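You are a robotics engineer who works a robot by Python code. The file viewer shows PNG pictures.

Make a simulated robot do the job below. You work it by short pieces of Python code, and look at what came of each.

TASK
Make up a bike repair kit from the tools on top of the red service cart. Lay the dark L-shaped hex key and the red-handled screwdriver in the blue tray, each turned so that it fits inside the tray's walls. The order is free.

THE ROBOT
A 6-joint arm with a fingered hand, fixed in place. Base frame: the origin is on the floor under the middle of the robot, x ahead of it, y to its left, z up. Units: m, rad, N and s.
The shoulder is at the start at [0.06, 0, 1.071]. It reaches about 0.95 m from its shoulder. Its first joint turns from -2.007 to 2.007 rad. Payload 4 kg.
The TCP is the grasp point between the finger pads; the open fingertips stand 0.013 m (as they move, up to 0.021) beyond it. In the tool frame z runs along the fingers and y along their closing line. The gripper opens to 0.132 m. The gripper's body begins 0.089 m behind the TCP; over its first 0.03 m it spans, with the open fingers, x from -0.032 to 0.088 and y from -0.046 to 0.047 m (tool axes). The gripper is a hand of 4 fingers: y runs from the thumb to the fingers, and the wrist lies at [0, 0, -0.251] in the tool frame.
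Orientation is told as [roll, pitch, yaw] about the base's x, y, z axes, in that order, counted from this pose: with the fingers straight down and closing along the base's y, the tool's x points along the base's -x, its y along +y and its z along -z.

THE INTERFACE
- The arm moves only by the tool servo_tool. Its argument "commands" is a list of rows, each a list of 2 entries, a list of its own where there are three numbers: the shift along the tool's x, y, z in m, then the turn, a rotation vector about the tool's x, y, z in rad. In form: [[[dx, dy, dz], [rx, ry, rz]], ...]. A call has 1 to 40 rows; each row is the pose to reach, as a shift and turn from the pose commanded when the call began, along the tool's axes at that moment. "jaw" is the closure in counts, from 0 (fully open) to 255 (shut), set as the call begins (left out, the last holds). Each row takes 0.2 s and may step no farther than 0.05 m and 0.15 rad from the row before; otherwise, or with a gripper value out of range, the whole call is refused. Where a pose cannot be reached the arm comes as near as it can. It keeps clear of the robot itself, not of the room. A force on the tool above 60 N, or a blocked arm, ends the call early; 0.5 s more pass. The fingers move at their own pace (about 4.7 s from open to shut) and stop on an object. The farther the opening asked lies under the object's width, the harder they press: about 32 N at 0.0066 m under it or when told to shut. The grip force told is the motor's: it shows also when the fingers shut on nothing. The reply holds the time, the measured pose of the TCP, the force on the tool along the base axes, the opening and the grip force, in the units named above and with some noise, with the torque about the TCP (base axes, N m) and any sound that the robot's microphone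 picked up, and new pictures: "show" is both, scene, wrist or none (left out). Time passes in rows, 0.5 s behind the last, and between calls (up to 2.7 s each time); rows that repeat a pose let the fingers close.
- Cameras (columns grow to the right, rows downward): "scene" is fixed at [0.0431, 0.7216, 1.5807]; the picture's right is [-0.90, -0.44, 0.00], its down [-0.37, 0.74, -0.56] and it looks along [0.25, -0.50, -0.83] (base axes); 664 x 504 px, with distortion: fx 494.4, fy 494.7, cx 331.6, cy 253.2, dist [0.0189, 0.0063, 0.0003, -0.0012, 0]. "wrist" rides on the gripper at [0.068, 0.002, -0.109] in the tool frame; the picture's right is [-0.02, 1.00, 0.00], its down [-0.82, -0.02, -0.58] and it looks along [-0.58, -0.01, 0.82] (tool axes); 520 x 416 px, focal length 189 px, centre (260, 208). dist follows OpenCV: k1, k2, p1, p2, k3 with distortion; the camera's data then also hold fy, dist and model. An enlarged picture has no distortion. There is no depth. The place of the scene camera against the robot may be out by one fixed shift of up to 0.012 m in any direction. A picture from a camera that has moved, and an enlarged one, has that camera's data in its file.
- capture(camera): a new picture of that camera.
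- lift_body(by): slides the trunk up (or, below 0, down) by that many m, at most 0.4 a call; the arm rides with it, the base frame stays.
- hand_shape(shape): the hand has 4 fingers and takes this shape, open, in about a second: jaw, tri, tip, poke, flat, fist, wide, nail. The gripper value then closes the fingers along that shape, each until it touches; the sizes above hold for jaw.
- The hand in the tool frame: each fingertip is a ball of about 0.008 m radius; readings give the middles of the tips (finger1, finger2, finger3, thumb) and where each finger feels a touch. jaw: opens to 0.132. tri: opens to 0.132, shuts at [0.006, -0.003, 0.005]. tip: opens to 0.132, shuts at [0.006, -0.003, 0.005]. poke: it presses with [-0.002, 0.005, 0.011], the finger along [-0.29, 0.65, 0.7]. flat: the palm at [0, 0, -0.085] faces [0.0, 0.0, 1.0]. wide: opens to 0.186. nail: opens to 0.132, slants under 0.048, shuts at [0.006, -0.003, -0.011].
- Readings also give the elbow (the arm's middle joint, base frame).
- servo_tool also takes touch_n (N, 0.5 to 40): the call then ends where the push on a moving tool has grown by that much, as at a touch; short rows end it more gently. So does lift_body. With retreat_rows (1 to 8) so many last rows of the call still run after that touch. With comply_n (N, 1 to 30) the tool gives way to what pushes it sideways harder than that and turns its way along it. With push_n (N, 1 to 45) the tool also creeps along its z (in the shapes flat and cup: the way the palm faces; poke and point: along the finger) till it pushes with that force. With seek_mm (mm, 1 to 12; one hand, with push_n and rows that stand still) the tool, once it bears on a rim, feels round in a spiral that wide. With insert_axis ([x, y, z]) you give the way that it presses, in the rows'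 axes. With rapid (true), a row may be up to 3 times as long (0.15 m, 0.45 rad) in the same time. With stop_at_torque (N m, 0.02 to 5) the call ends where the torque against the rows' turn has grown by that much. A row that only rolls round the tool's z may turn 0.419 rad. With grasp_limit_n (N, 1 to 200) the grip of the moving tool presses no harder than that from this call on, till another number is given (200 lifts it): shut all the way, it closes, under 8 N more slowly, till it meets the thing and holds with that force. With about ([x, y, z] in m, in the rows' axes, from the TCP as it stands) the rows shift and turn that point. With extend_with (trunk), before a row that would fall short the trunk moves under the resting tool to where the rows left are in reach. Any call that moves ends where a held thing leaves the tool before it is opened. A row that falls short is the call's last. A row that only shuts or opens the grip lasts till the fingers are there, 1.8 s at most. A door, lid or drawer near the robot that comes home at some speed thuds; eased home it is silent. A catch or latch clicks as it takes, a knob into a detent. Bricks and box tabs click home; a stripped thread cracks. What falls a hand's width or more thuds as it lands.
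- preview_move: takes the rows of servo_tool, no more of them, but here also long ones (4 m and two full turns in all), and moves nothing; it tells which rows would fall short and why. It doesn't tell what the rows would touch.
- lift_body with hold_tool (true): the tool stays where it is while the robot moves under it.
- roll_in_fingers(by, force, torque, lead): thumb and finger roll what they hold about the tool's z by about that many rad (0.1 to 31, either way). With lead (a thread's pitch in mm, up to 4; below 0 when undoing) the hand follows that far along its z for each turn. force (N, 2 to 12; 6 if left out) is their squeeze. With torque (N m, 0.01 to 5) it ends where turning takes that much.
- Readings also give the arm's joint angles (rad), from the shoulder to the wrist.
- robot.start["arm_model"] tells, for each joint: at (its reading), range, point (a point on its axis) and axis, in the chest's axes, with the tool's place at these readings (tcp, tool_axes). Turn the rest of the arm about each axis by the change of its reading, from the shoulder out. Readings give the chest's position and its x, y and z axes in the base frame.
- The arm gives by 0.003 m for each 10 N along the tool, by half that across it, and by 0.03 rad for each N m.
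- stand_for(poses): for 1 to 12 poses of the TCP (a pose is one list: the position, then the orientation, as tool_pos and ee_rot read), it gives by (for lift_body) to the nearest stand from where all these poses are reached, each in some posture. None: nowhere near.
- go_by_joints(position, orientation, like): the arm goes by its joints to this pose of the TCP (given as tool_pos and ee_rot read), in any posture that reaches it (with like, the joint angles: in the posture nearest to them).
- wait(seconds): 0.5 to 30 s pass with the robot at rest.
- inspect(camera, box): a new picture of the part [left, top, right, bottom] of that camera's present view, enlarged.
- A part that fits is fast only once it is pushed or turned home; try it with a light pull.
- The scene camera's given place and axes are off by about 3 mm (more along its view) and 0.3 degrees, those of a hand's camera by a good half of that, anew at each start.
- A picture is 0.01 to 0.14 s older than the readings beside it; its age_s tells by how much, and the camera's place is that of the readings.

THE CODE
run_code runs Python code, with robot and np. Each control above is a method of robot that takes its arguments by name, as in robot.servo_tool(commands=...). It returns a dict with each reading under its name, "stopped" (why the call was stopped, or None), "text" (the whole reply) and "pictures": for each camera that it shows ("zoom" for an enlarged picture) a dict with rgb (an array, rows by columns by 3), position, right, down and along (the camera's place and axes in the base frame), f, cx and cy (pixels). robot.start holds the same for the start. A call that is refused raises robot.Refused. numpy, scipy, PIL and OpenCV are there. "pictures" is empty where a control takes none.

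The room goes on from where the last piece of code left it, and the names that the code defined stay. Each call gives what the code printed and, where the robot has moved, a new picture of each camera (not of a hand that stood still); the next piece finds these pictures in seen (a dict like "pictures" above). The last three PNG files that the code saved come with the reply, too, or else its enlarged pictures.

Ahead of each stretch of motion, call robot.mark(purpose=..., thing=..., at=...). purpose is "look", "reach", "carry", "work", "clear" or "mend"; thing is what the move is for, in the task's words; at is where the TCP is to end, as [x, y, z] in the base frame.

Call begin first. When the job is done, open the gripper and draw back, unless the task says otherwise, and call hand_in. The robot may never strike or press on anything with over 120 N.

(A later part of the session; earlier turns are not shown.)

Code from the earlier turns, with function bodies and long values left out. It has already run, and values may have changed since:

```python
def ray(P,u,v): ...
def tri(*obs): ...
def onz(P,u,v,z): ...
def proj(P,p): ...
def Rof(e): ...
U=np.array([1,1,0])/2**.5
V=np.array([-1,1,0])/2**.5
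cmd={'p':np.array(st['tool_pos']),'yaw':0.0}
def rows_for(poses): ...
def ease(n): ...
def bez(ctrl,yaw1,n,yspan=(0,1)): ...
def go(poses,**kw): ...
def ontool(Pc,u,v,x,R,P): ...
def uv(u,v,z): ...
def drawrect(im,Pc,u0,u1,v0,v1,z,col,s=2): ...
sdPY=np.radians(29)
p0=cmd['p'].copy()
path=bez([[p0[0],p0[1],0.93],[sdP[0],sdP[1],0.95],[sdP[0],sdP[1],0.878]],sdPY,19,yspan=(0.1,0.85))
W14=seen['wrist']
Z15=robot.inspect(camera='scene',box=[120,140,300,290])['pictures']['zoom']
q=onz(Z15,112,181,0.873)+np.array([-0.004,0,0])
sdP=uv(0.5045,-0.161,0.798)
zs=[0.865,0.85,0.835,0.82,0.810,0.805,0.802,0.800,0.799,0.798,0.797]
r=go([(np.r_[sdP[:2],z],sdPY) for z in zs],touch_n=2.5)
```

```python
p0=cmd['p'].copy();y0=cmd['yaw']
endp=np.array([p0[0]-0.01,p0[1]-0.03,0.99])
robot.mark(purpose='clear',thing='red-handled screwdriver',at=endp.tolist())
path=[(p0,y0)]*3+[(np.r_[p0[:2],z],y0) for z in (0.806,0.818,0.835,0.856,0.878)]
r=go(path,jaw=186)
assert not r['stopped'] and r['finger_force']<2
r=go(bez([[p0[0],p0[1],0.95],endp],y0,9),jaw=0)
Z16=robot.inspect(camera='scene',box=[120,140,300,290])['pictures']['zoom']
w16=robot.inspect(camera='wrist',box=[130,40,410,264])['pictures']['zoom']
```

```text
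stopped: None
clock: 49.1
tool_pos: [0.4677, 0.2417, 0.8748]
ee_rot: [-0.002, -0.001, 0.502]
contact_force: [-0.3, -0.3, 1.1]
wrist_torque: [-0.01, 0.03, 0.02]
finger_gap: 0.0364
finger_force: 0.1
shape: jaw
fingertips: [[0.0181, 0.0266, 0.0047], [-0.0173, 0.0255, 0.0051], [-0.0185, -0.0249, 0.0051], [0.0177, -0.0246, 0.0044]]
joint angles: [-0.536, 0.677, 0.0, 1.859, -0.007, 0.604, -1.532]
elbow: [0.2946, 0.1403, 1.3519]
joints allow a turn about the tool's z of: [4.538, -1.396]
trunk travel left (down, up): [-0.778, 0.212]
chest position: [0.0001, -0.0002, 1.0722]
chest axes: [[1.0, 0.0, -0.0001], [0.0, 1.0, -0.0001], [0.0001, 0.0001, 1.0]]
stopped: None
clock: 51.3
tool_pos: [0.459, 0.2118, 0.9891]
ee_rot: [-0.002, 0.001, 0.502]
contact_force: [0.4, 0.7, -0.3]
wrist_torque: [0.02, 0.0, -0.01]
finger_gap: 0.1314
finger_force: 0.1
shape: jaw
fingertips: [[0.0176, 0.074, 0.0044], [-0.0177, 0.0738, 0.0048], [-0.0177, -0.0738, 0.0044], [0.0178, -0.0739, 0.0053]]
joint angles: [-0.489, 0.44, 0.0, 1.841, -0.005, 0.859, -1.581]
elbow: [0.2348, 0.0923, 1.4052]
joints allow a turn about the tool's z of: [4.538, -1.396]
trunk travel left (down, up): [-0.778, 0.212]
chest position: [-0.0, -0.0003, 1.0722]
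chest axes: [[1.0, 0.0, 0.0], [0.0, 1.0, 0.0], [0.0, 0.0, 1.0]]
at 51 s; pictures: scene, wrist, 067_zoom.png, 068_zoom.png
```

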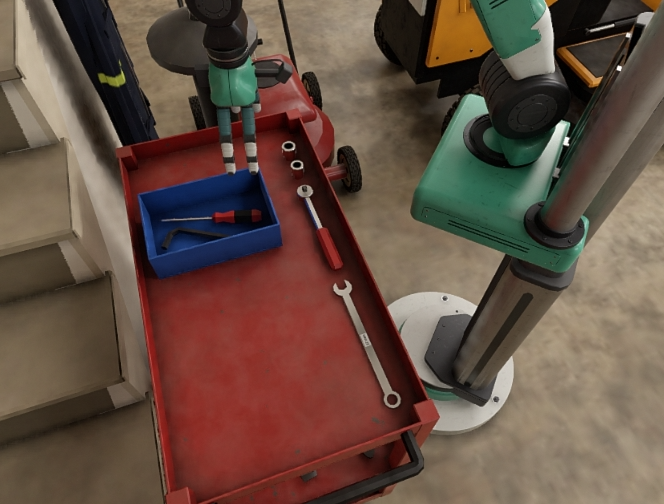

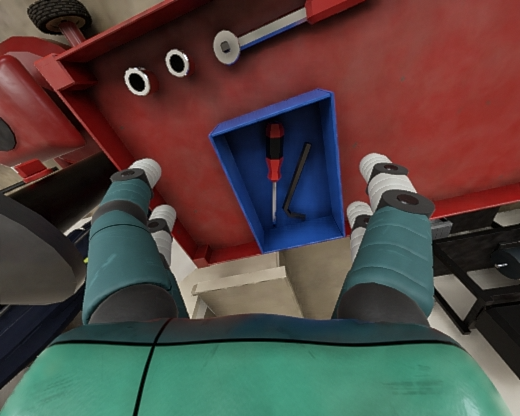

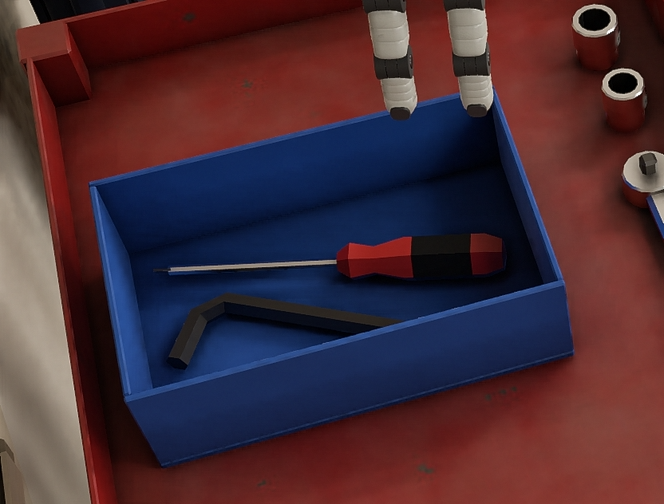

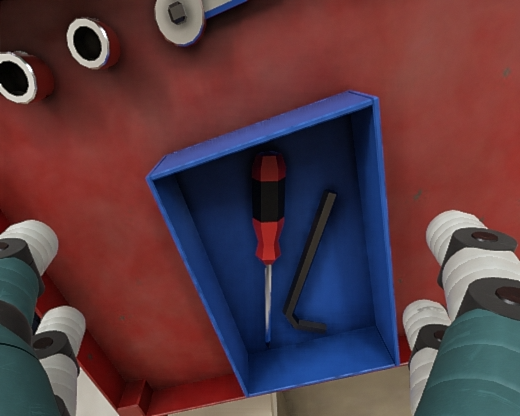

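Request:
hand_in()

```text
Handed in.
```

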